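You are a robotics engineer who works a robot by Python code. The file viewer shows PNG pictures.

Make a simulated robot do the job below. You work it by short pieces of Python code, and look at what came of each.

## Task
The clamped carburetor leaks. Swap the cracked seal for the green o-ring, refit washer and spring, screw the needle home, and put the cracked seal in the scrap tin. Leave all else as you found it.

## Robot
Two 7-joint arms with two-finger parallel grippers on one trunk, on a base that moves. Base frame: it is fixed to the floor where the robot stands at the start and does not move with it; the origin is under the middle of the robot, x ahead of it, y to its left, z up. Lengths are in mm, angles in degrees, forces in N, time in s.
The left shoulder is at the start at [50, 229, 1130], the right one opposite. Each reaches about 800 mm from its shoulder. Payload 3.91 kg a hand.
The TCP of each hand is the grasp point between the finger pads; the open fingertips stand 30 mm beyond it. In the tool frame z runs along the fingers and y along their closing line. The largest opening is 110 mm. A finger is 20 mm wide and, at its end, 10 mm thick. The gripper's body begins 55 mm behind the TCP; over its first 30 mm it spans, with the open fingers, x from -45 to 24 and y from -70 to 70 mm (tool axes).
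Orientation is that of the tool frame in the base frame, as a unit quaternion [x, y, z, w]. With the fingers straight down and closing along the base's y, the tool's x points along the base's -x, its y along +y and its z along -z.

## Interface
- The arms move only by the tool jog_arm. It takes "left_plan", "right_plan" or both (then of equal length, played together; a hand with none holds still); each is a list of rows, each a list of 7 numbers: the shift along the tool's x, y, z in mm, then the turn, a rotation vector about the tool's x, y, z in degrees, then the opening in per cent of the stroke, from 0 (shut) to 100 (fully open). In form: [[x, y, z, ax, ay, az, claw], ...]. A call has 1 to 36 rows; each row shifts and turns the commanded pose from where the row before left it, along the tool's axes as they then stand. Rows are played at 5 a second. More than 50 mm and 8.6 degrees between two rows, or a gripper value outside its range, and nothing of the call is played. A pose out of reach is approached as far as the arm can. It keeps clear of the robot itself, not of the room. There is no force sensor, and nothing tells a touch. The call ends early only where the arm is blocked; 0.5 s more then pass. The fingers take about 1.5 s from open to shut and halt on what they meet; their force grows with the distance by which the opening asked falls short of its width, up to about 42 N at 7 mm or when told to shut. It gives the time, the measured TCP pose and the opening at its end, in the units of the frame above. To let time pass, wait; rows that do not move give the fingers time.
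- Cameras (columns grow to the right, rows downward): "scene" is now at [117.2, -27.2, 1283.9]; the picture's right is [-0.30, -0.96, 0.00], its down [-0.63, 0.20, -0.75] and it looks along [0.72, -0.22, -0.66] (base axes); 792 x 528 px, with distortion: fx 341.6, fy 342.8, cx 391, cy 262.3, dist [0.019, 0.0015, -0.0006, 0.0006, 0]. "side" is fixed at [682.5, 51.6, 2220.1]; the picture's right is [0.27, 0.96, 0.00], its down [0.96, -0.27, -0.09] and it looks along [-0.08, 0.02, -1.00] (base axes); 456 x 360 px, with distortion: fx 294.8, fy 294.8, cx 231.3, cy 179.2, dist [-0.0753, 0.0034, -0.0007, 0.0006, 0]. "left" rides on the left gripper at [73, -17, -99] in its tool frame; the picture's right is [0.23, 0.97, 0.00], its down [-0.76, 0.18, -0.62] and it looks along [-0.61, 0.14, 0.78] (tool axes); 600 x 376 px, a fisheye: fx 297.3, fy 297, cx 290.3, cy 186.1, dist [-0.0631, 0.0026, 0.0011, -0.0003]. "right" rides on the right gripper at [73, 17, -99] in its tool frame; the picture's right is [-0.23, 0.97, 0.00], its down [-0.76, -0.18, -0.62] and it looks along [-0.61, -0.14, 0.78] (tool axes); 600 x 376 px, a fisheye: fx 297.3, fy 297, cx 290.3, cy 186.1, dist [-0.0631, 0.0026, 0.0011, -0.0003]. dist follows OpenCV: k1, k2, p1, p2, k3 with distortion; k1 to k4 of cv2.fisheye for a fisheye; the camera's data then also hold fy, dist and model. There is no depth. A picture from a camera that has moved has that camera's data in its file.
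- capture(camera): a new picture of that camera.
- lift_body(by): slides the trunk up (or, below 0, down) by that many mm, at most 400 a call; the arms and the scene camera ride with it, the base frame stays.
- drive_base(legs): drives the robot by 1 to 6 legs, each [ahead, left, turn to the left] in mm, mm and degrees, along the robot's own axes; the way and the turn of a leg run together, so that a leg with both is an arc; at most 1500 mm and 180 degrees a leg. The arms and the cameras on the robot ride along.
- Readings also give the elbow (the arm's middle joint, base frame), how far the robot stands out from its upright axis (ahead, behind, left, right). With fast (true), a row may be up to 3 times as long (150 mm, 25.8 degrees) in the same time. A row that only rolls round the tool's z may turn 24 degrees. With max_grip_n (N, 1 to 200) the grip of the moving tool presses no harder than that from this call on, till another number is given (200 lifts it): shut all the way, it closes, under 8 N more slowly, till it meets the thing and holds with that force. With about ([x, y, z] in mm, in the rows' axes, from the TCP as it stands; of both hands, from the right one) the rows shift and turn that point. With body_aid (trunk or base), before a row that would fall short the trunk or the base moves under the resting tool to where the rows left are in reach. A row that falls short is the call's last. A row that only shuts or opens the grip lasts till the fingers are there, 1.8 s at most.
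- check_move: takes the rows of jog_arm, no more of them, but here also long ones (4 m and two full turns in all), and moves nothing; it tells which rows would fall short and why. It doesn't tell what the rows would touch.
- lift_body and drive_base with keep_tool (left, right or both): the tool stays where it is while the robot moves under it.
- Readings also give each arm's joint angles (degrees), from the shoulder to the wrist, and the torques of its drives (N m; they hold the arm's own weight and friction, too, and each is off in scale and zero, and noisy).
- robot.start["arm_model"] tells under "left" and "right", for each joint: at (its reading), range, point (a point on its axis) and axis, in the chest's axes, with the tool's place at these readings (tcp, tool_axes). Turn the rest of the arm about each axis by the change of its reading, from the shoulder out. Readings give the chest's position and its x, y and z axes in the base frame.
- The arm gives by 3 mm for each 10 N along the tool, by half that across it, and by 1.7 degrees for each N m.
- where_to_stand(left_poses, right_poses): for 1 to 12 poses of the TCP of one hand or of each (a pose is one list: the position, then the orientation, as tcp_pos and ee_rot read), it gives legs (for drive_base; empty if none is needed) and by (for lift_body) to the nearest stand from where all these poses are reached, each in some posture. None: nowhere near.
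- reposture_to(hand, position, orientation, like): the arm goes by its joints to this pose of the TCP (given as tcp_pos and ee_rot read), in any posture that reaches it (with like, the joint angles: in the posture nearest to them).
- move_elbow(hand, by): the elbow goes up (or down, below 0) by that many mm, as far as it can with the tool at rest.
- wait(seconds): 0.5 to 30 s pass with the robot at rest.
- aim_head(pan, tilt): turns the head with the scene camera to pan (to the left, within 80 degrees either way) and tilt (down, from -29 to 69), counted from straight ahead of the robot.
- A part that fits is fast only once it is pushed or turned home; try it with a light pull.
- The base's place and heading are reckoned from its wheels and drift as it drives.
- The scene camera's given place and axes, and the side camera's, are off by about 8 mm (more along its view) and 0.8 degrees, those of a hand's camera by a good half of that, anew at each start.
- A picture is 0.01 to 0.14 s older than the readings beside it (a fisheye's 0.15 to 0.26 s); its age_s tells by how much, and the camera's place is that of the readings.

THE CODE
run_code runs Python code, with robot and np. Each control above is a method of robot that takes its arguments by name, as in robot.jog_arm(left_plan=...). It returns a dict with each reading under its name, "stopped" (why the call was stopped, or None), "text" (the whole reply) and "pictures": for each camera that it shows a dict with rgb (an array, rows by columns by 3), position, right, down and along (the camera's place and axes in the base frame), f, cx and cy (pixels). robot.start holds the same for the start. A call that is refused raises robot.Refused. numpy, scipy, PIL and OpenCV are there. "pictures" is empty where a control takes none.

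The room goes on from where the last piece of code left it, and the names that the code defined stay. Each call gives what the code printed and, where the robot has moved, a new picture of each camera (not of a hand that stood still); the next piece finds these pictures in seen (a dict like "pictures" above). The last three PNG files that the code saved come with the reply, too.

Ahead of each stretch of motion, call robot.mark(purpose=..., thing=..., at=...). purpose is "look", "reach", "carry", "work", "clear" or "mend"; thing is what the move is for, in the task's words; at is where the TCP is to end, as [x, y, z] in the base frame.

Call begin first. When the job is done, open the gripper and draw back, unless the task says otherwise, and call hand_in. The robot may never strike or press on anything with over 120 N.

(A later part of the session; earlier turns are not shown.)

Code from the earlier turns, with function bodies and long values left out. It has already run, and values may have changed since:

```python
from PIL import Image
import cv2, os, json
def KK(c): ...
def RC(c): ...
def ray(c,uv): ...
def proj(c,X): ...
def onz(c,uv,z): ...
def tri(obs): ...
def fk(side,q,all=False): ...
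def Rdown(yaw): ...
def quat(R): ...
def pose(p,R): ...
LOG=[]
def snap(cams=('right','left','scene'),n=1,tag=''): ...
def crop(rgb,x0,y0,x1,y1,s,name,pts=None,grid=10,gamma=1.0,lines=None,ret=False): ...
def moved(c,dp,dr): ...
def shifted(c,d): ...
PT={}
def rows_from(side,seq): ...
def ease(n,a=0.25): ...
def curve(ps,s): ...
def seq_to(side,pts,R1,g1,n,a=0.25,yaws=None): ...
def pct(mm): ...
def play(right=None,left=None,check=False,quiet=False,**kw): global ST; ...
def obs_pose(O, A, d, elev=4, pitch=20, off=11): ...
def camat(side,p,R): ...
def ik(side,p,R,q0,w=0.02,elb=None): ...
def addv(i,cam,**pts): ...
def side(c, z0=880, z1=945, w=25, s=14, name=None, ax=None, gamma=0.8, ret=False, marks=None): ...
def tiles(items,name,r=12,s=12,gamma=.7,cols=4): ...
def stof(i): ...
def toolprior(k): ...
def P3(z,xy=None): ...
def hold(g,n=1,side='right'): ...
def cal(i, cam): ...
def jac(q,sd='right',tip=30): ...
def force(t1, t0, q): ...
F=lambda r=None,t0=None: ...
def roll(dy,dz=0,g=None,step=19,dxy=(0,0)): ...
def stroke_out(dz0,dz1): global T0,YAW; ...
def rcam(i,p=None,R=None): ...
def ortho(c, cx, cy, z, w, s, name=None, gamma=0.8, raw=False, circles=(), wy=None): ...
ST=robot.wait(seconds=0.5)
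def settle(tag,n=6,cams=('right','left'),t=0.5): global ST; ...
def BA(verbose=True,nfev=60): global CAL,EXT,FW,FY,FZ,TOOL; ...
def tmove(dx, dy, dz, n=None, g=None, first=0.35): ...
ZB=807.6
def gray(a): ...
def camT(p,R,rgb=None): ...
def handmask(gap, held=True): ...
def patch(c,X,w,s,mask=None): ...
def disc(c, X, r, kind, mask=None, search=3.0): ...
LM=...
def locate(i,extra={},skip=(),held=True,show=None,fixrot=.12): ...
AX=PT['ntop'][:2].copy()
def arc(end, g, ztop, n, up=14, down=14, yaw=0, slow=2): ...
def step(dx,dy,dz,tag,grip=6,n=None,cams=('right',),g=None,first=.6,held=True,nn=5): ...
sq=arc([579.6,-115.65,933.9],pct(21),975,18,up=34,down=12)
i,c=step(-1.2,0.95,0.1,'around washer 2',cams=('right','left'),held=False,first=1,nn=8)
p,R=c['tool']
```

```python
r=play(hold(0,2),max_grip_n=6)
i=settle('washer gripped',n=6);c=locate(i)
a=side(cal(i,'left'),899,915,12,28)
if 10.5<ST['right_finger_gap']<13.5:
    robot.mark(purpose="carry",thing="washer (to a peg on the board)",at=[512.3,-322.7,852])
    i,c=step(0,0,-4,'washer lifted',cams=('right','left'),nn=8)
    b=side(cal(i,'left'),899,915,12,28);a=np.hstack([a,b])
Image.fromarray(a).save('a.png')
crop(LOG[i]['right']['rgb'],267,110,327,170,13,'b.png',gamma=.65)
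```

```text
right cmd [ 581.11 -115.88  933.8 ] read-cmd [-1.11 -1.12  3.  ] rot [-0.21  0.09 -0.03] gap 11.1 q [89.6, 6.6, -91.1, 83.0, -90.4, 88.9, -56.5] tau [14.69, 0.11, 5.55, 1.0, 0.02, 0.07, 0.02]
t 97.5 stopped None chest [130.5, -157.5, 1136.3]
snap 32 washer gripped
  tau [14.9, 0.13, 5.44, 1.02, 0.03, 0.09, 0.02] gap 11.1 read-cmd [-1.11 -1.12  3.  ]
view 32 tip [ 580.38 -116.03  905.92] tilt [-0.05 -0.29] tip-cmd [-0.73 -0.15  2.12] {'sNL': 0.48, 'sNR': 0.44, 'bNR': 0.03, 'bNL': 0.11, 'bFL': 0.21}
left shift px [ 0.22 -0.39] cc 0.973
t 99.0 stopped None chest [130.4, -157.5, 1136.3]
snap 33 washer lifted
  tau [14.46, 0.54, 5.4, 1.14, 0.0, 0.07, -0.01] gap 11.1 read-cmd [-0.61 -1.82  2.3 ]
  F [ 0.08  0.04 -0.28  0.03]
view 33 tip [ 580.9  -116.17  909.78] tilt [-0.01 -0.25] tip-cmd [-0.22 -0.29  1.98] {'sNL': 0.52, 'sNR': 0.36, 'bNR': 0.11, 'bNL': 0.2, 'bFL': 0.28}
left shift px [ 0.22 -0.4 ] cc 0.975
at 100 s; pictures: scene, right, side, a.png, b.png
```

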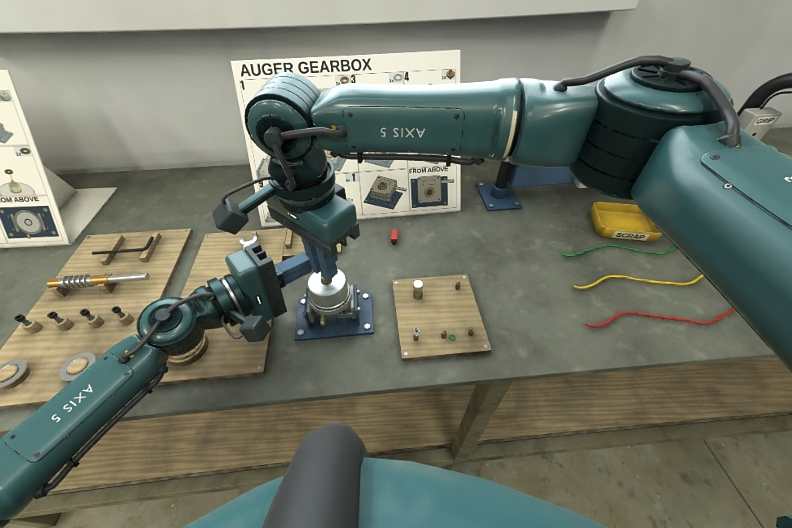

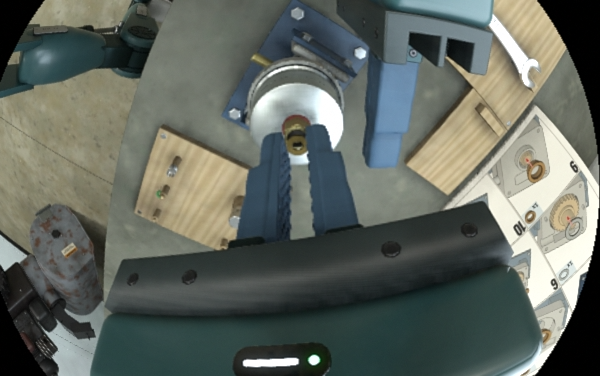

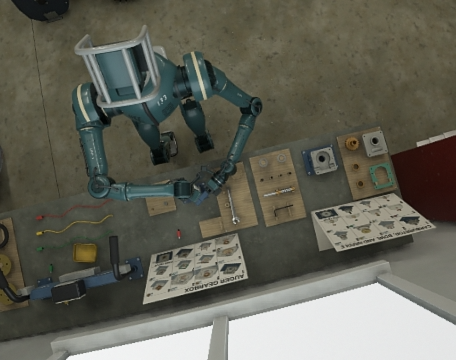

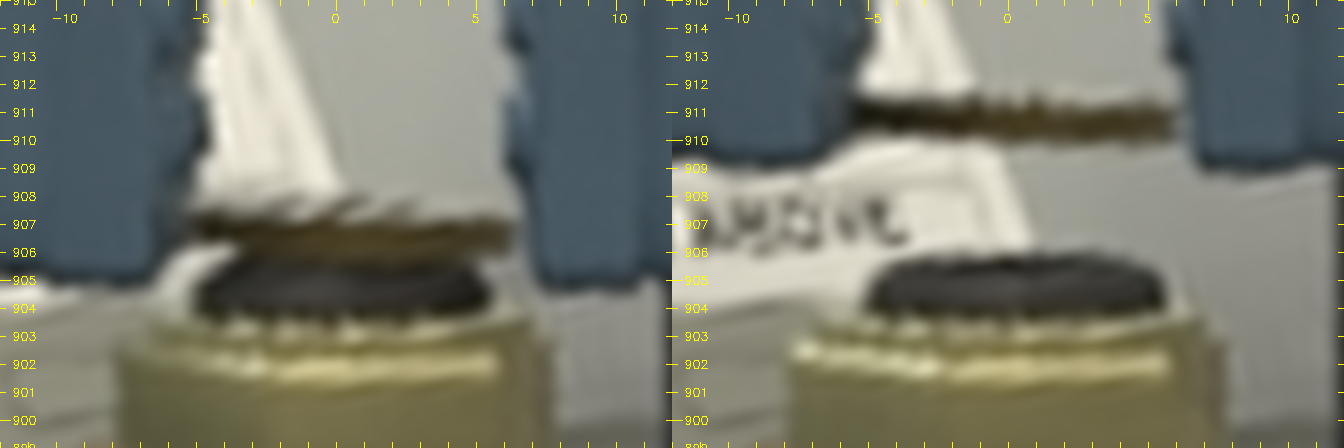

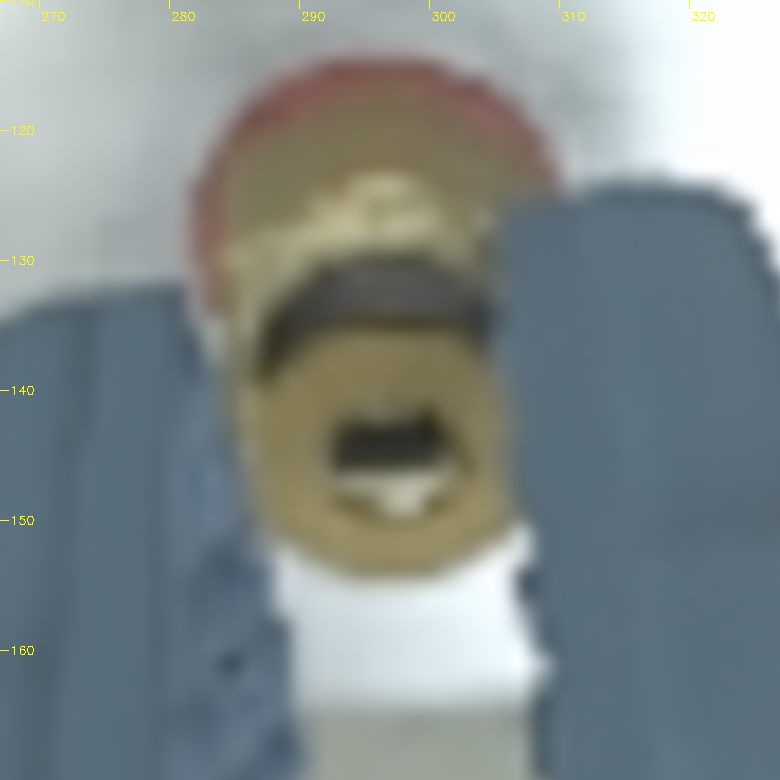

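```python
sq=arc([511.95,-322.35,856.3],0,975,19,up=5,down=28)
for a in sq[::2]:print(a[0])
r=play(sq,max_grip_n=6)
i=settle('washer over p3',n=8)
c=locate(i,show='c.png');p,R=c['tool'];print('peg in tool',R.T@(PT['p3']-p))
X=PT['p3']
ims=[ortho(LOG[k]['cam'],X[0],X[1],815,12,14,circles=[(X[0],X[1],ZB,3.75),(X[0],X[1],X[2],3.75),(X[0],X[1],X[2]+4,2)],gamma=1) for k in (17,18,20,i)]
ims2=[ortho(LOG[k]['cam'],X[0],X[1],815,12,14,gamma=1) for k in (17,18,20,i)]
Image.fromarray(np.vstack([np.hstack(ims),np.hstack(ims2)])).save('b.png')
_=side(cal(i,'left'),897,911,14,45,'a.png',gamma=.65)
```

```text
[ 581.11 -115.88  939.69]
[ 580.02 -119.14  949.42]
[ 572.4  -141.9   958.85]
[ 559.23 -181.22  962.36]
[ 542.75 -230.4   957.79]
[ 526.26 -279.63  942.1 ]
[ 514.58 -314.51  912.54]
[ 511.95 -322.35  879.92]
[ 511.95 -322.35  861.99]
[ 511.95 -322.35  856.3 ]
right cmd [ 511.95 -322.35  856.3 ] read-cmd [ 0.05 -0.25  1.4 ] rot [-0.11  0.05 -0.18] gap 11.1 q [82.2, 46.5, -98.2, 118.0, -101.4, 80.5, -60.2] tau [11.06, 0.41, 4.73, 1.8, -0.09, 0.02, 0.05]
t 103.8 stopped None chest [130.2, -156.8, 1134.3]
snap 34 washer over p3
  tau [11.8, 0.43, 5.15, 2.08, 0.01, 0.11, -0.01] gap 11.1 read-cmd [ 0.05 -0.05  1.5 ]
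view 34 tip [ 511.08 -322.09  826.87] tilt [-0.13 -0.22] tip-cmd [-0.87  0.26  0.57] {'sFL': 0.09}
peg in tool [-1.27  0.43 34.79]
left shift px [ 0.32 -0.47] cc 0.974
at 104 s; pictures: scene, right, side, c.png, b.png, a.png
```

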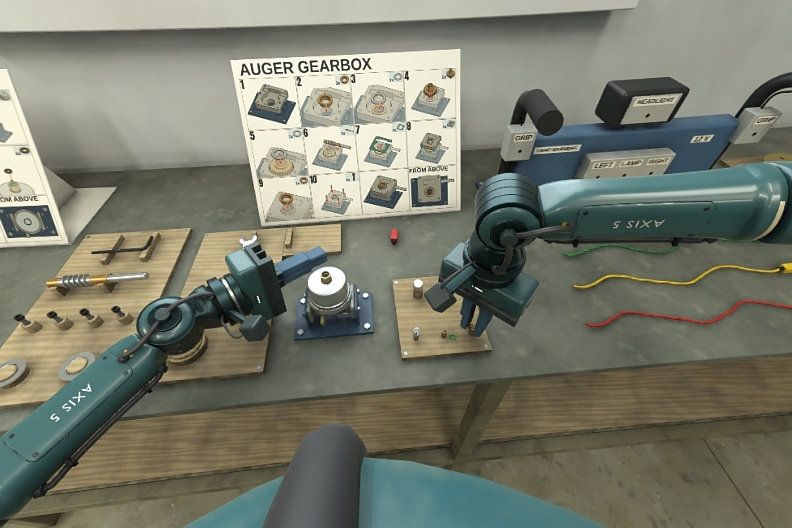

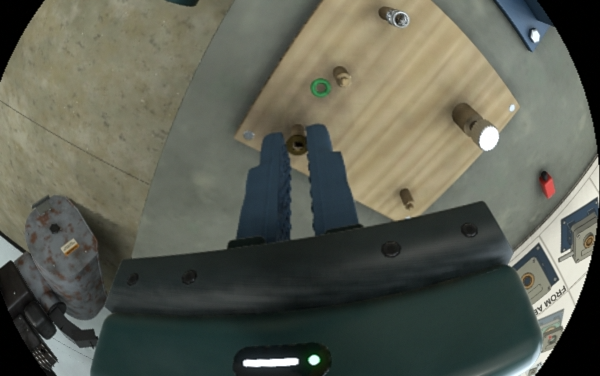

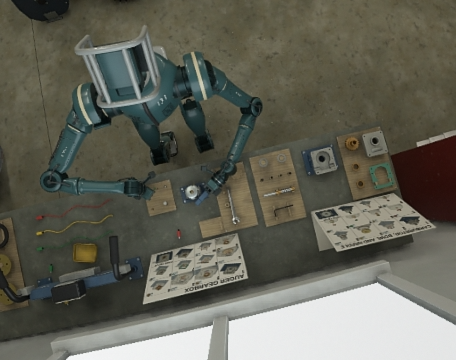

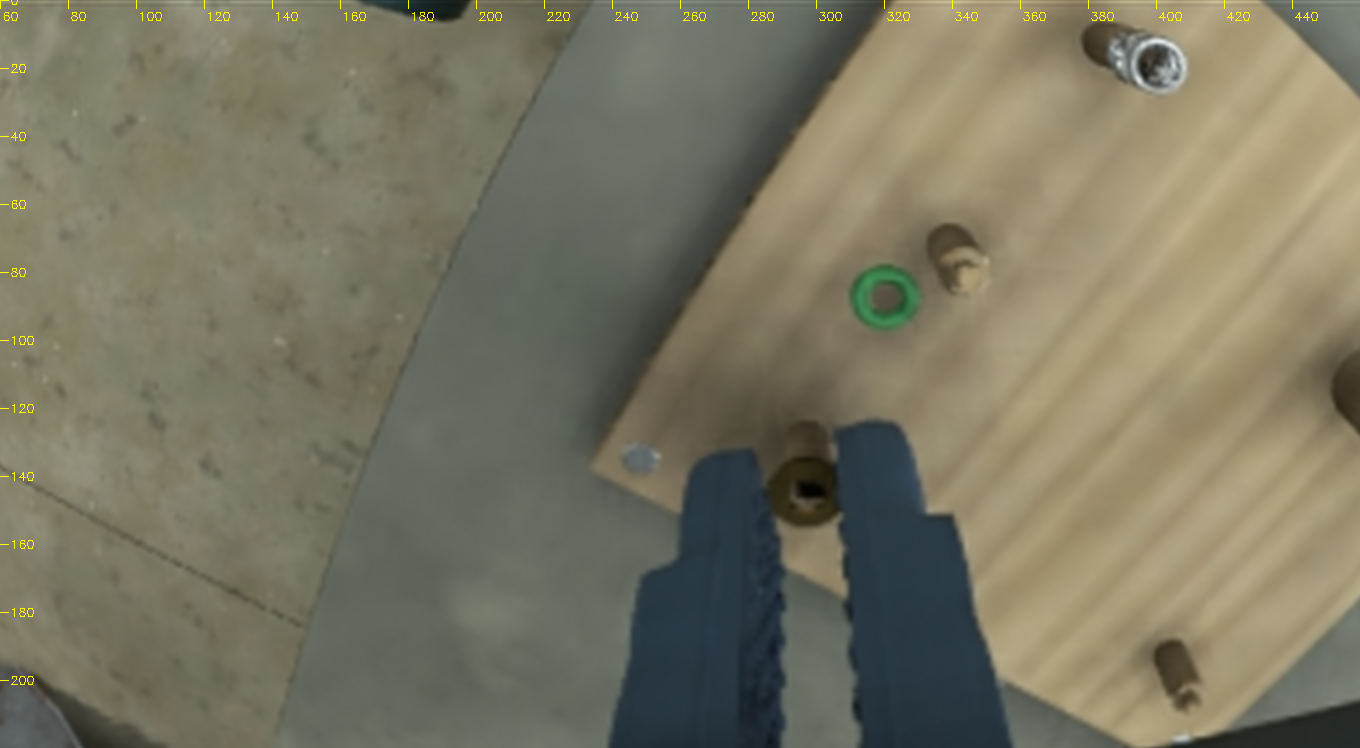

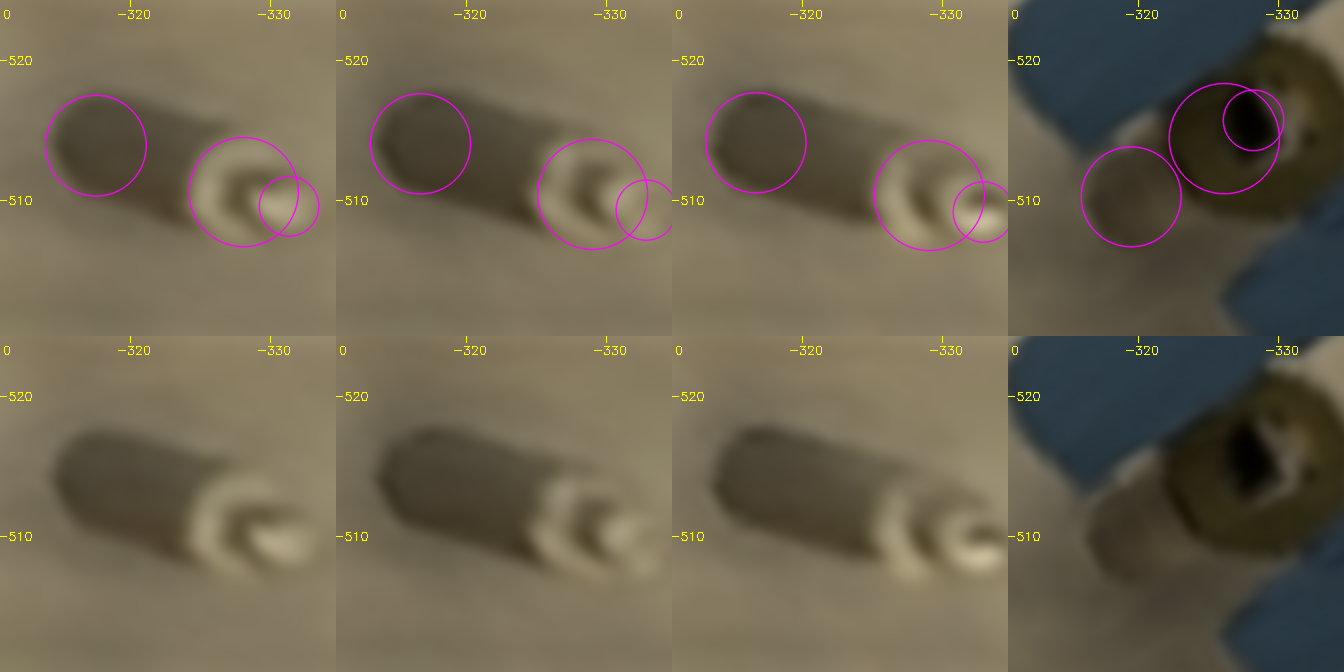

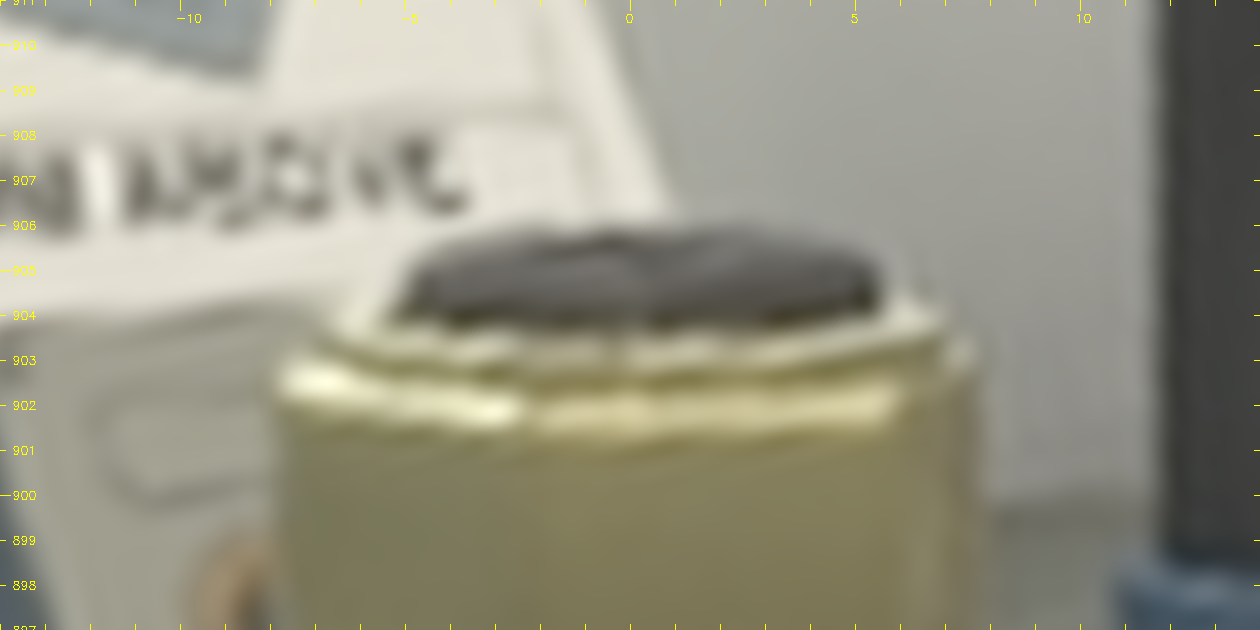

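```python
def handmask(gap,held=True):
    m=np.ones((376,600),np.uint8);c=camT(np.zeros(3),np.eye(3))
    for sy in(1,-1):
        pts=[[x,sy*(gap/2+y),z] for x in(-10.5,10.5) for y,z in((-.3,30.2),(11,30.2),(11,10),(-.3,10))]
        cv2.fillConvexPoly(m,cv2.convexHull(np.round(proj(c,pts)).astype(np.int32)),0)
        pts=[[x,sy*(gap/2+y),z] for x in(-10.5,10.5) for y,z in((-.3,10),(16,10),(18,-55),(-.3,-55))]
        cv2.fillConvexPoly(m,cv2.convexHull(np.round(proj(c,pts)).astype(np.int32)),0)
    cv2.fillPoly(m,[np.array([[90,376],[90,300],[110,250],[300,231],[490,197],[525,260],[555,376]])],0)
    if held:
        pts=[[x,y,z] for x in(-8,8) for y in(-8,8) for z in(15,33)]+[[x,y,58] for x in(-3,3) for y in(-3,3)]
        cv2.fillConvexPoly(m,cv2.convexHull(np.round(proj(c,pts)).astype(np.int32)),0)
    yy,xx=np.mgrid[:376,:600];m[np.hypot(xx-290,yy-186)>296]=0;m[:2]=0
    return m
c=locate(34,extra={'sNR':np.array([248,134.9])})
c=locate(34)
X=disc(c,PT['oring2'],5.5,'green');print('oring',X)
p,R=c['tool'];print('peg in tool',R.T@(PT['p3']-p))
X=PT['p3'];Y=PT['p2'];O2=disc(c,PT['oring2'],5.5,'green')
a=ortho(c,X[0],X[1],812,10,24,circles=[(X[0],X[1],ZB,3.75)],gamma=.7)
b=ortho(c,511,-288,809.2,10,24,wy=15,circles=[(Y[0],Y[1],ZB,3.75),(Y[0],Y[1],Y[2],3.75),(O2[0],O2[1],809.2,5.5),(O2[0],O2[1],809.2,2.5)],gamma=1)
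Image.fromarray(np.hstack([a,b])).save('a.png')
crop(LOG[34]['right']['rgb'],272,112,322,162,16,'b.png',gamma=.55)
```

```text
view 34 tip [ 511.41 -321.95  826.5 ] tilt [-0.12 -0.21] tip-cmd [-0.54  0.4   0.2 ] {'sNR': 0.05, 'sFL': 0.17, 'bFR': 0.09}
view 34 tip [ 511.29 -322.06  826.71] tilt [-0.13 -0.22] tip-cmd [-0.66  0.29  0.41] {'sFL': 0.14, 'sNR': 0.03, 'bFR': 0.05}
oring [ 509.72 -293.71  809.2 ]
peg in tool [-1.15  0.26 34.64]
at 104 s; pictures: a.png, b.png
```

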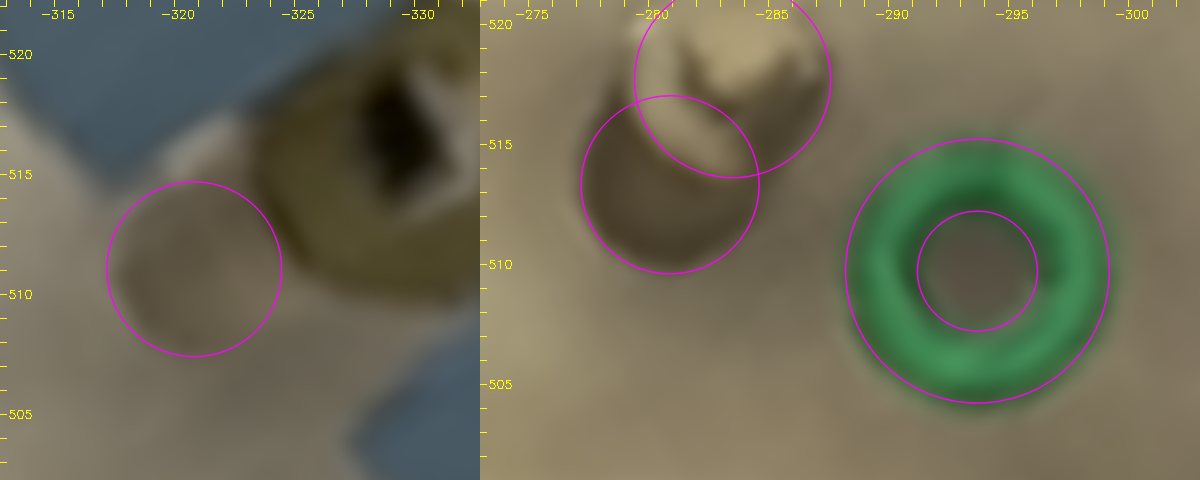

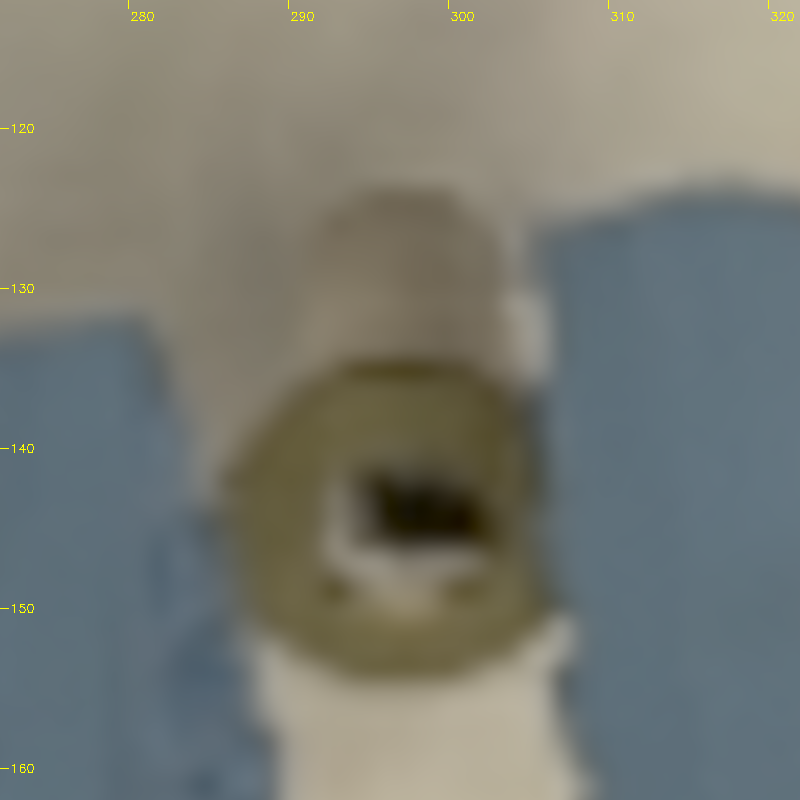

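```python
PT['oring2']=np.array([509.72,-293.71,809.2]);LM['oring2']=(5.5,'green');PT['p3']=np.array([512.2,-322.9,821.9])
T0=np.array([11.7,0.4,5.1,2.05,0.02,0.09,0.0])
i,c=step(-1.35,0.35,0,'washer over p3 b',first=1,n=3);p,R=c['tool'];print('peg in tool',R.T@(PT['p3']-p))
```

```text
t 105.1 stopped None chest [130.2, -156.8, 1134.3]
snap 35 washer over p3 b
  tau [11.52, 0.29, 5.16, 2.04, 0.02, 0.08, 0.02] gap 11.1 read-cmd [-0.33  0.7   2.5 ]
  F [ 0.02  0.06 -0.03 -0.02]
view 35 tip [ 512.48 -322.04  827.82] tilt [-0.1  -0.14] tip-cmd [-0.65  1.06  1.52] {'sFL': 0.16, 'sNR': 0.09, 'bFR': 0.11, 'oring2': 0.1}
peg in tool [-0.44 -0.77 35.93]
at 106 s; pictures: scene, side
```

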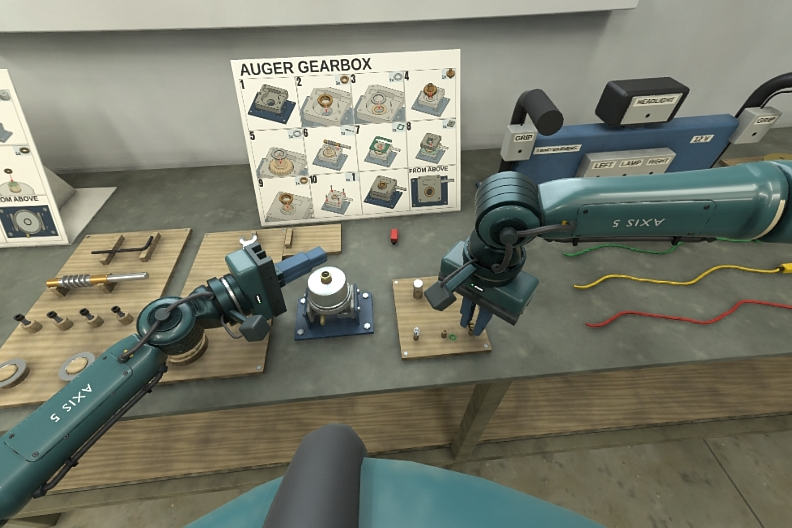

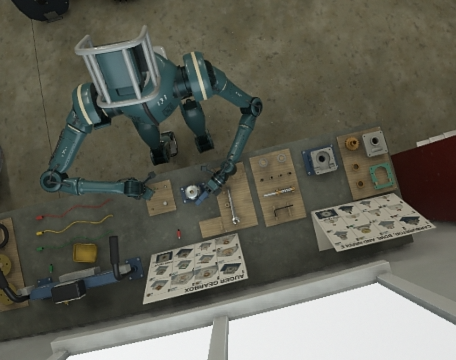

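```python
i,c=step(-0.4,-0.45,1.3,'washer over p3 c',first=.8,n=3);p,R=c['tool'];print('peg in tool',R.T@(PT['p3']-p))
```

```text
t 106.6 stopped None chest [130.2, -156.8, 1134.3]
snap 36 washer over p3 c
  tau [11.57, 0.39, 4.94, 1.9, 0.02, 0.1, 0.0] gap 11.1 read-cmd [0.13 0.7  3.1 ]
  F [ 0.01 -0.05 -0.53 -0.  ]
view 36 tip [ 513.25 -323.54  826.4 ] tilt [-0.08 -0.17] tip-cmd [0.18 0.16 1.4 ] {'sFL': 0.18, 'sNR': 0.05, 'bFR': 0.07, 'oring2': 0.1}
peg in tool [ 1.19 -0.32 34.5 ]
at 107 s; pictures: scene, side
```

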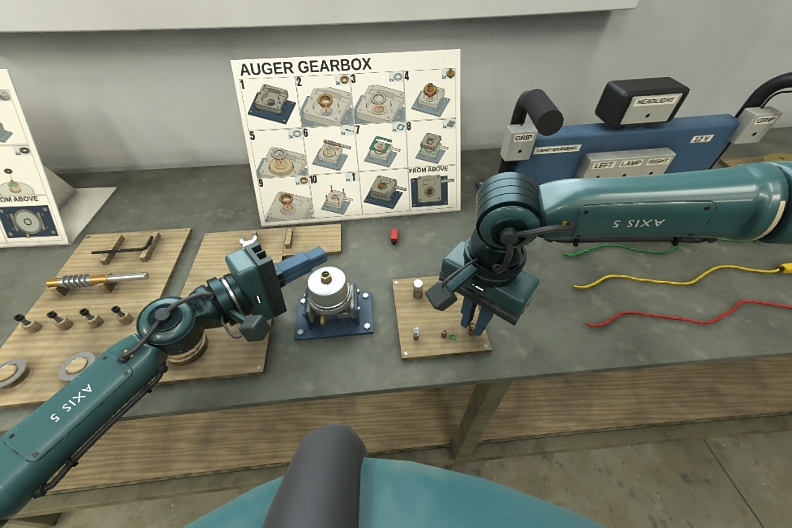

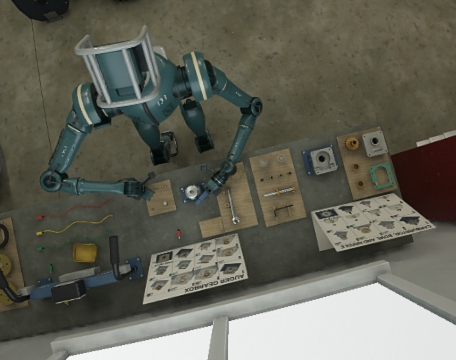

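```python
ids=[16,17,20,21,22,23,24,26,27,28,30,31,33,34,35,36]
locate(16)
D=[]
for k in ids:
    p,R=LOG[k]['cam']['tool'];cm=LOG[k]['cmd'];st=LOG[k]['st'];q=np.array(st['right_joint angles'])
    pf,Rf=fk('right',q);tip=p+30*R[:,2]
    D.append((k,cm[0],tip-(cm[0]-[0,0,30]),q))
    dq=np.degrees(np.linalg.pinv(jac(q))@np.r_[(cm[0]-D[-2][1])/1000,0,0,0]) if len(D)>1 else np.zeros(7)
    print(k,'err',D[-1][2],'fk-true',pf+30*Rf[:,2]+[130.5,-157.4,st['chest position'][2]]-tip,'dcmd',cm[0]-D[-2][1] if len(D)>1 else '')
    if len(D)>1 and np.linalg.norm(cm[0]-D[-2][1])<6:print('     dq read',q-D[-2][3],'dq cmd',dq)
```

```text
view 16 tip [ 582.07 -116.03  950.52] tilt [-0.1   0.17] tip-cmd [ 1.12 -1.13  1.62] {'sFL': 0.07, 'bFR': 0.15, 'bNR': 0.08, 'bNL': 0.11}
16 err [ 1.12 -1.13  1.62] fk-true [-0.11  1.36 -1.51] dcmd 
17 err [ 1.   -0.14  2.1 ] fk-true [0.29 0.92 0.57] dcmd [  13.85 -141.1   -89.9 ]
20 err [-0.97 -0.58  2.04] fk-true [0.49 0.62 0.66] dcmd [ -0.11  -1.1  -27.3 ]
21 err [ 0.24 -0.44  1.81] fk-true [0.73 0.41 0.5 ] dcmd [-14.39 141.9   78.8 ]
22 err [ 0.62 -0.21  1.13] fk-true [0.31 0.65 0.73] dcmd [-0.22 -0.2  -1.5 ]
     dq read [-0.2  0.  -0.1  0.  -0.1 -0.2  0. ] dq cmd [-0.13  0.05 -0.1   0.09 -0.12 -0.13  0.04]
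23 err [-0.16  0.31  1.86] fk-true [0.2  0.48 0.91] dcmd [ -64.88 -122.4   -78.5 ]
24 err [ 0.71 -0.12  1.98] fk-true [-0.13  0.75  0.59] dcmd [ 0.61 -0.8  -2.3 ]
     dq read [-0.2  0.1 -0.2 -0.3 -0.2 -0.3 -0.4] dq cmd [-0.21  0.08 -0.17 -0.17 -0.25 -0.23 -0.2 ]
26 err [ 0.55 -0.45  1.98] fk-true [ 0.33 -0.03  0.73] dcmd [-0.8   0.42  0.  ]
     dq read [ 0.   0.1  0.   0.2 -0.1  0.1  0.2] dq cmd [-0.01 -0.04 -0.01  0.13 -0.03  0.02  0.18]
27 err [ 0.54 -0.68  2.28] fk-true [0.09 0.04 0.29] dcmd [ 0.11  0.24 -2.8 ]
     dq read [-0.3 -0.1 -0.2 -0.2 -0.3 -0.2  0. ] dq cmd [-0.27 -0.1  -0.2  -0.2  -0.33 -0.25 -0.02]
28 err [ 0.47 -0.82  1.82] fk-true [0.4  0.41 0.56] dcmd [ 0.04  0.18 -2.75]
     dq read [-0.3 -0.1 -0.2 -0.2 -0.4 -0.3  0. ] dq cmd [-0.27 -0.09 -0.2  -0.18 -0.32 -0.24 -0.02]
30 err [-0.88 -0.07  1.99] fk-true [0.03 0.25 0.24] dcmd [ 64.43 122.11  81.25]
31 err [-0.72 -0.25  2.26] fk-true [0.84 0.42 1.31] dcmd [ 1.51 -0.23 -0.1 ]
     dq read [ 0.1  0.   0.1 -0.4  0.   0.  -0.3] dq cmd [-0.01 -0.04 -0.   -0.34 -0.   -0.01 -0.3 ]
33 err [-0.22 -0.29  1.98] fk-true [0.74 0.23 0.78] dcmd [0. 0. 4.]
     dq read [ 0.3  0.   0.2 -0.1  0.3  0.3 -0.1] dq cmd [0.36 0.01 0.27 0.01 0.31 0.36 0.  ]
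34 err [-0.66  0.29  0.41] fk-true [ 0.28  0.22 -0.24] dcmd [ -69.16 -206.47  -81.5 ]
35 err [-0.65  1.06  1.52] fk-true [ 0.75 -0.21  0.12] dcmd [ 1.18 -0.75  0.  ]
     dq read [ 0.2  0.   0.1 -0.2  0.2  0.1 -0.2] dq cmd [ 0.02  0.05  0.02 -0.22  0.07 -0.03 -0.28]
36 err [0.18 0.16 1.4 ] fk-true [0.88 0.2  0.17] dcmd [-0.06 -0.6  -1.3 ]
     dq read [-0.2  0.1  0.  -0.2 -0.2 -0.1 -0.3] dq cmd [-0.13  0.08 -0.1  -0.04 -0.17 -0.14 -0.08]
at 107 s; pictures: none, as the robot has not moved
```

```python
i,c=step(0.9,-0.05,2.2,'washer on pin',first=.35,n=4);p,R=c['tool'];print('peg in tool',R.T@(PT['p3']-p))
Image.fromarray(np.hstack([crop(LOG[k]['right']['rgb'],277,115,317,160,16,None,gamma=.55) for k in (36,i)])).save('b.png')
```

```text
t 108.2 stopped None chest [130.2, -156.8, 1134.3]
snap 37 washer on pin
  tau [11.6, 0.4, 5.01, 2.03, 0.01, 0.07, 0.02] gap 11.1 read-cmd [-0.42 -0.03  1.4 ]
  F [ 0.08  0.07 -0.41 -0.02]
view 37 tip [ 512.02 -323.25  824.  ] tilt [-0.1 -0.2] tip-cmd [-0.4  -0.18  1.2 ] {'sFL': 0.15, 'sNR': 0.08, 'oring2': 0.14}
peg in tool [ 0.14  0.38 32.1 ]
at 109 s; pictures: scene, side, b.png
```

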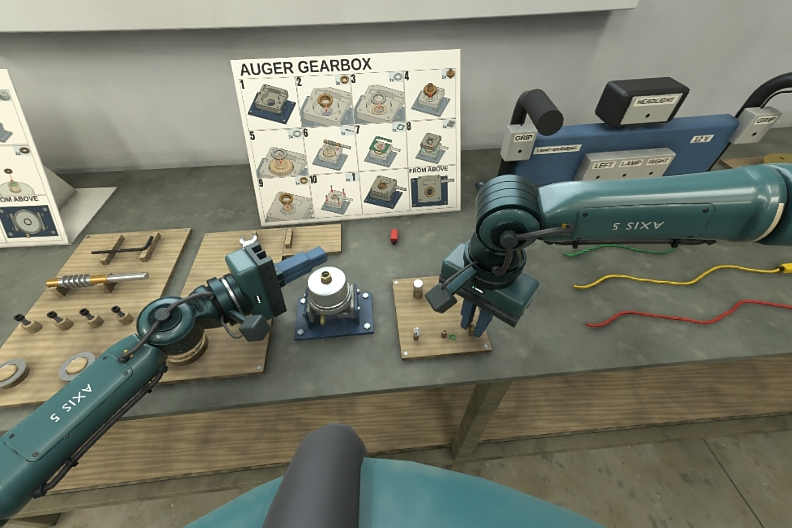

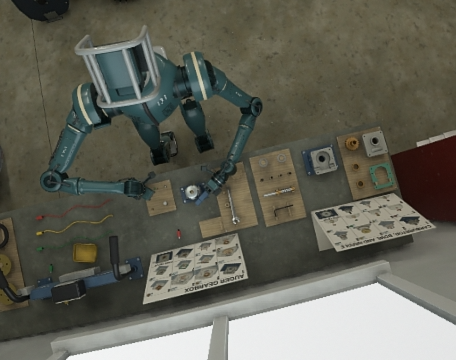

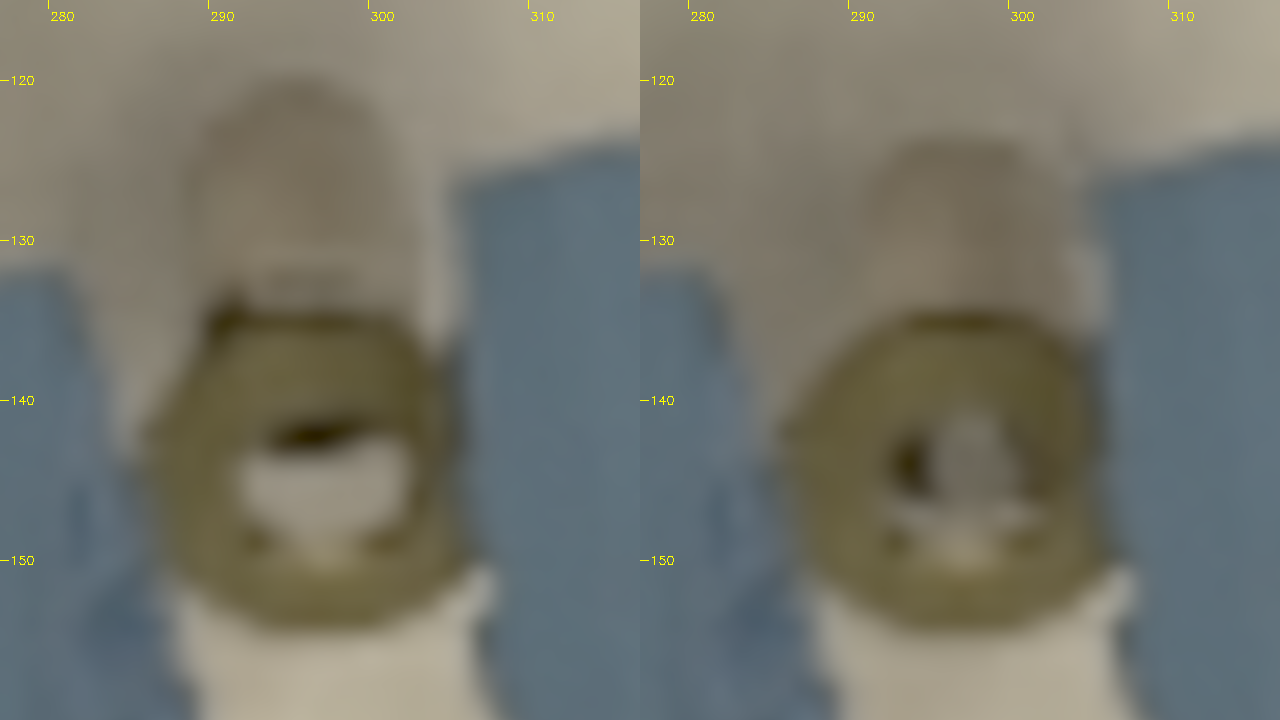

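```python
i,c=step(0,0.4,2.3,'washer on peg',first=.6,n=3);p,R=c['tool'];print('peg in tool',R.T@(PT['p3']-p))
ims=[crop(LOG[i]['right']['rgb'],277,115,317,160,16,None,gamma=.55)]
d_=R.T@(PT['p3']-p)
if d_[2]<30.9 and np.hypot(d_[0]-.2,d_[1]+.25)<1.1:
    robot.mark(purpose="clear",thing="washer",at=[512.3,-323,875])
    r=play(hold(pct(21),2),max_grip_n=6)
    i=settle('washer released',cams=('right',));c=locate(i)
    ims.append(crop(LOG[i]['right']['rgb'],277,115,317,160,16,None,gamma=.55))
Image.fromarray(np.hstack(ims)).save('b.png')
```

```text
t 109.3 stopped None chest [130.2, -156.8, 1134.3]
snap 38 washer on peg
  tau [11.49, 0.61, 4.99, 2.0, 0.05, 0.09, 0.02] gap 11.1 read-cmd [-0.91  0.2   2.6 ]
  F [-0.1   0.02 -0.39 -0.02]
view 38 tip [ 512.21 -323.29  822.41] tilt [-0.03 -0.2 ] tip-cmd [-0.5  -0.49  1.91] {'sFL': 0.13, 'sNR': 0.12, 'oring2': 0.01}
peg in tool [ 0.29  0.26 30.51]
right cmd [ 512.71 -322.8   850.5 ] read-cmd [-0.91  0.2   2.6 ] rot [-0.11  0.05 -0.18] gap 21.0 q [81.8, 46.6, -98.4, 117.6, -101.9, 80.1, -60.4] tau [11.58, 0.59, 4.97, 2.11, 0.04, 0.09, 0.01]
t 110.6 stopped None chest [130.2, -156.8, 1134.3]
snap 39 washer released
  tau [11.52, 0.81, 4.99, 2.04, 0.04, 0.07, 0.02] gap 21.0 read-cmd [-0.91  0.2   2.6 ]
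view 39 tip [ 512.02 -323.19  822.41] tilt [-0.04 -0.19] tip-cmd [-0.69 -0.39  1.91] {'sFL': 0.15, 'oring2': 0.14}
at 111 s; pictures: scene, right, side, b.png
```

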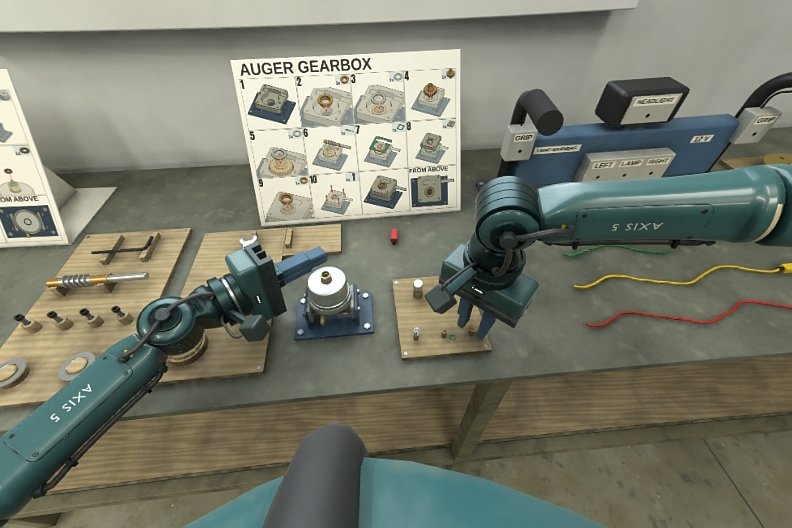

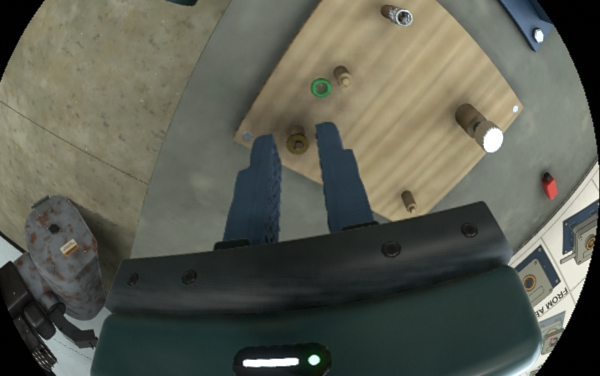

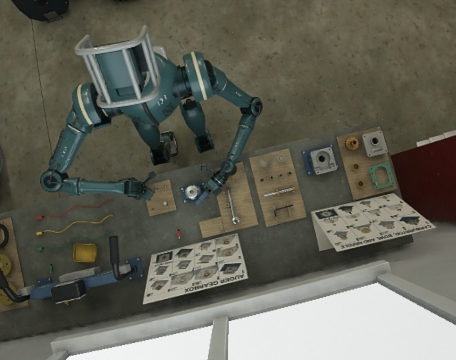

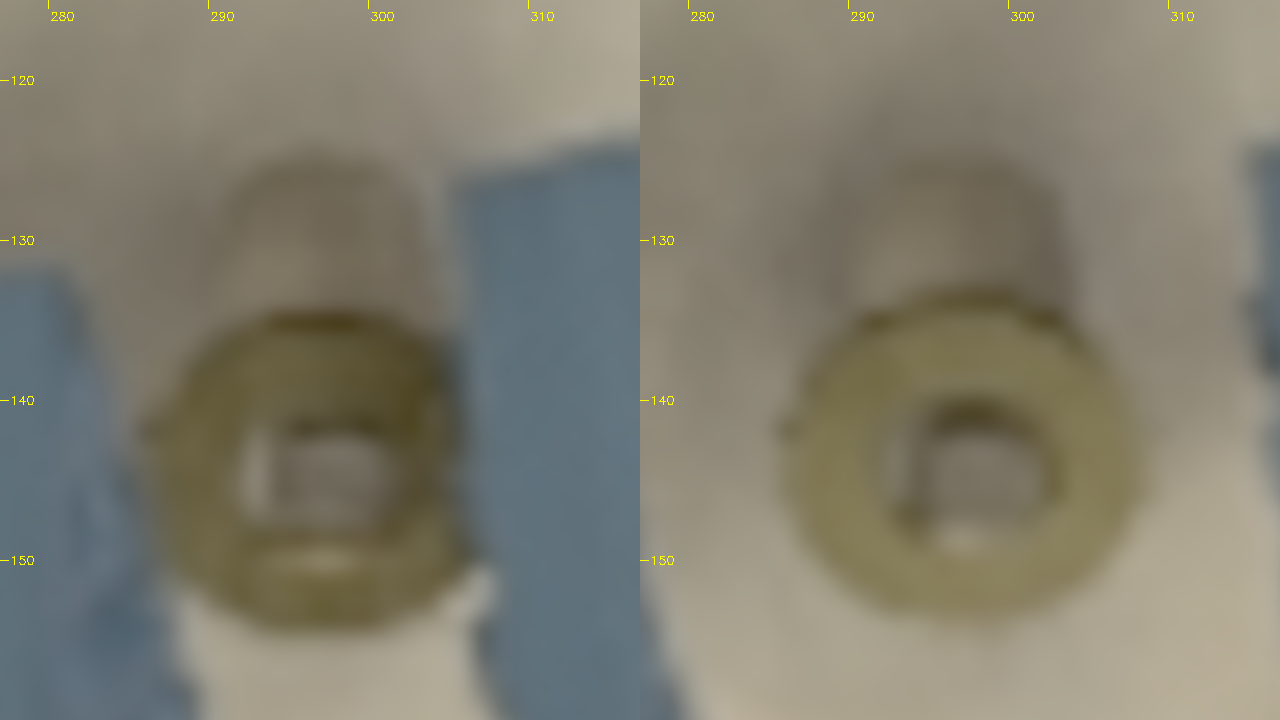

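```python
robot.mark(purpose="reach",thing="cracked seal",at=[580.3,-115.8,934.2])
sq=arc([580.3,-115.55,936.3],pct(13.2),978,19,up=30,down=10)
# keep the fingers wide until they are off the peg, then narrow them in one go
sq=[(p,R,pct(21) if j<6 else pct(13.2)) for j,(p,R,g) in enumerate(sq)]
for a in sq[::2]:print(a[0])
r=play(sq,max_grip_n=12)
i=settle('over seal',n=8);c=locate(i,held=False)
_=side(cal(i,'left'),897,915,16,42,'a.png')
_=ortho(c,AX[0],AX[1],904.6,14,26,'b.png',circles=[(AX[0],AX[1],904.6,5.5),(AX[0],AX[1],891,8.2)])
```

```text
[ 512.71 -322.8   852.47]
[ 512.71 -322.8   863.66]
[ 512.97 -322.01  890.66]
[ 519.57 -301.78  927.33]
[ 534.25 -256.75  952.69]
[ 551.38 -204.25  963.78]
[ 566.73 -157.15  964.22]
[ 577.43 -124.35  956.52]
[ 580.3  -115.55  942.2 ]
[ 580.3  -115.55  936.3 ]
right cmd [ 580.3  -115.55  936.3 ] read-cmd [ 0.6  -0.15  3.2 ] rot [-0.09 -0.21 -0.18] gap 15.1 q [89.7, 6.5, -90.6, 83.0, -90.5, 89.4, -56.4] tau [15.32, 0.33, 5.6, 1.1, 0.01, 0.07, 0.03]
t 115.5 stopped None chest [130.2, -156.8, 1134.3]
snap 40 over seal
  tau [14.93, 0.22, 5.57, 0.95, 0.03, 0.1, 0.01] gap 17.9 read-cmd [ 0.7  -0.15  3.4 ]
view 40 tip [ 580.68 -115.29  908.67] tilt [ 0.15 -0.29] tip-cmd [0.38 0.26 2.37] {'sNL': 0.54, 'sNR': 0.34, 'bNR': 0.08, 'bNL': 0.08, 'bFL': 0.29}
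left shift px [ 0.2  -0.33] cc 0.975
at 116 s; pictures: scene, right, side, a.png, b.png
```

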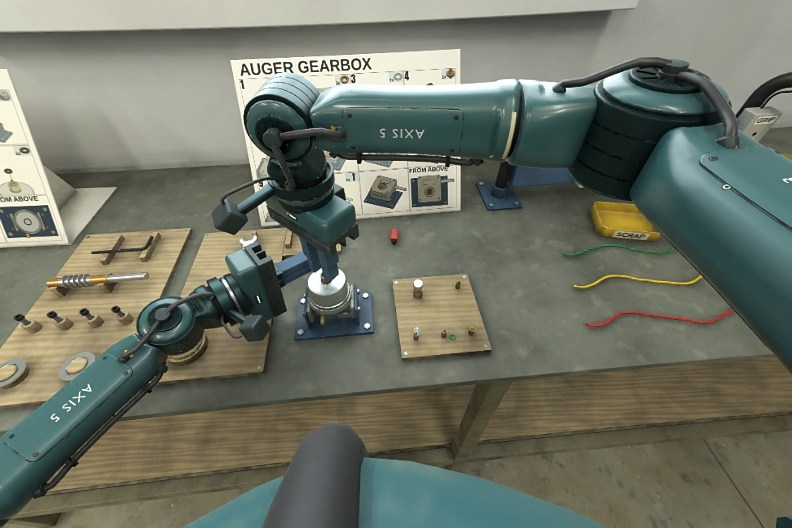

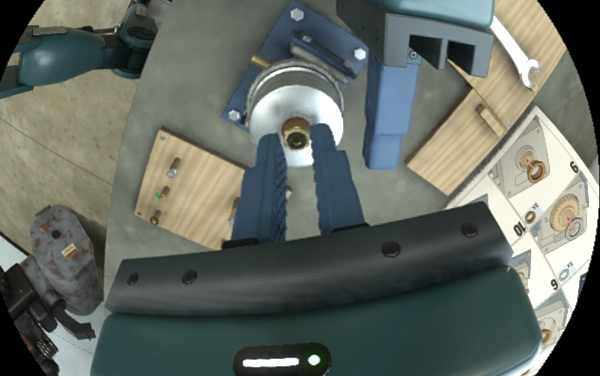

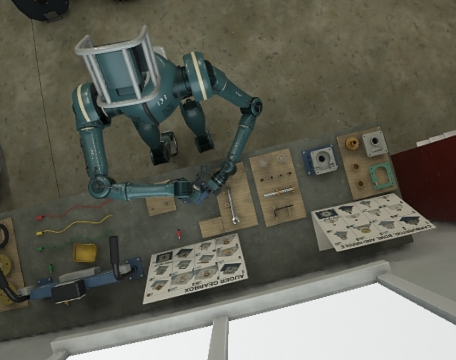

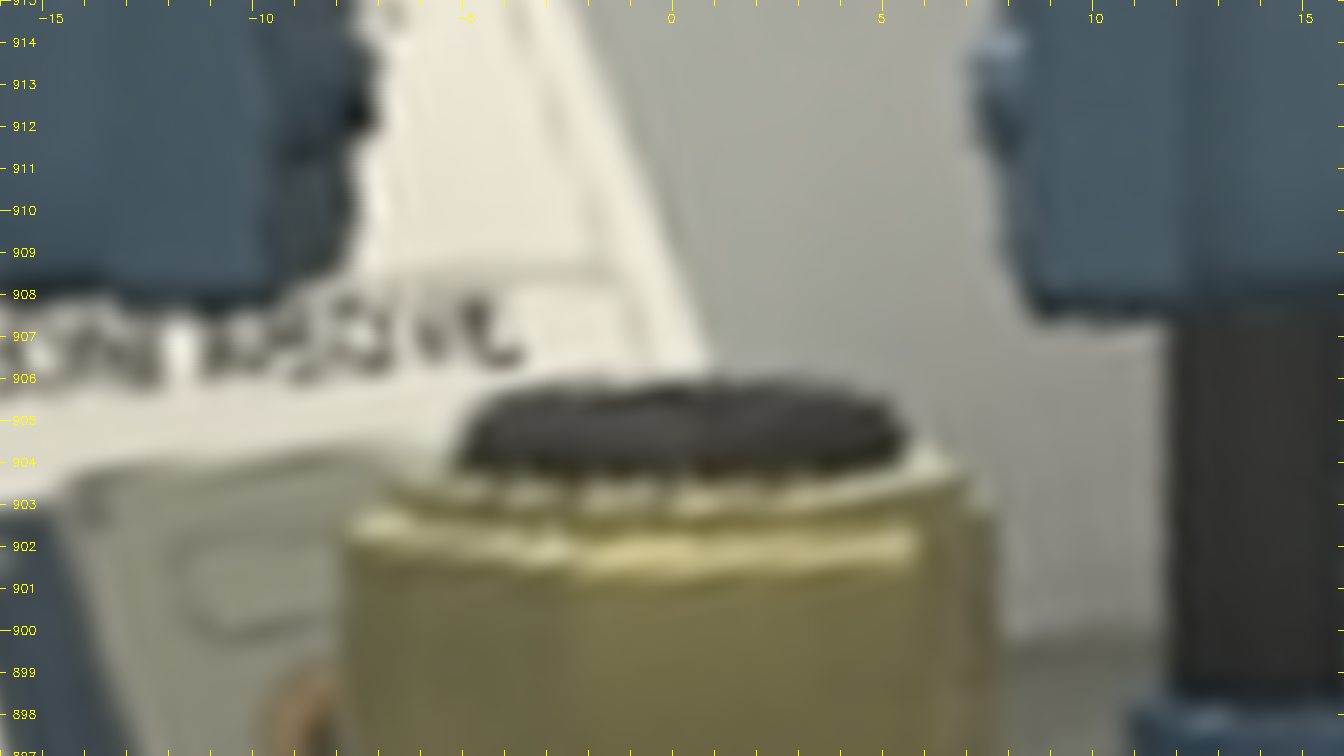

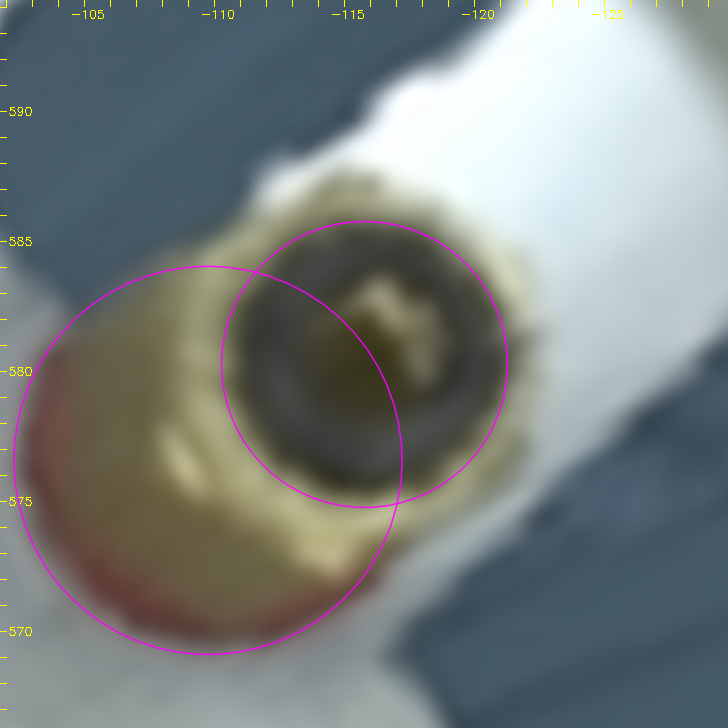

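```python
i=settle('over seal b',n=8,t=1.2);c=locate(i,held=False)
_=side(cal(i,'left'),897,915,16,42,'a.png')
p,R=c['tool'];print(R.T@(np.r_[AX,904.6]-p))
```

```text
snap 41 over seal b
  tau [14.78, 0.26, 5.38, 1.15, 0.02, 0.08, 0.02] gap 14.9 read-cmd [ 0.7  -0.15  3.4 ]
view 41 tip [ 580.7  -115.32  908.68] tilt [ 0.16 -0.28] tip-cmd [0.4  0.23 2.38] {'sNL': 0.52, 'sNR': 0.34, 'bNR': 0.07, 'bNL': 0.05, 'bFL': 0.25}
left shift px [ 0.2  -0.43] cc 0.978
[-0.04 -0.61 34.08]
at 117 s; pictures: scene, side, a.png
```

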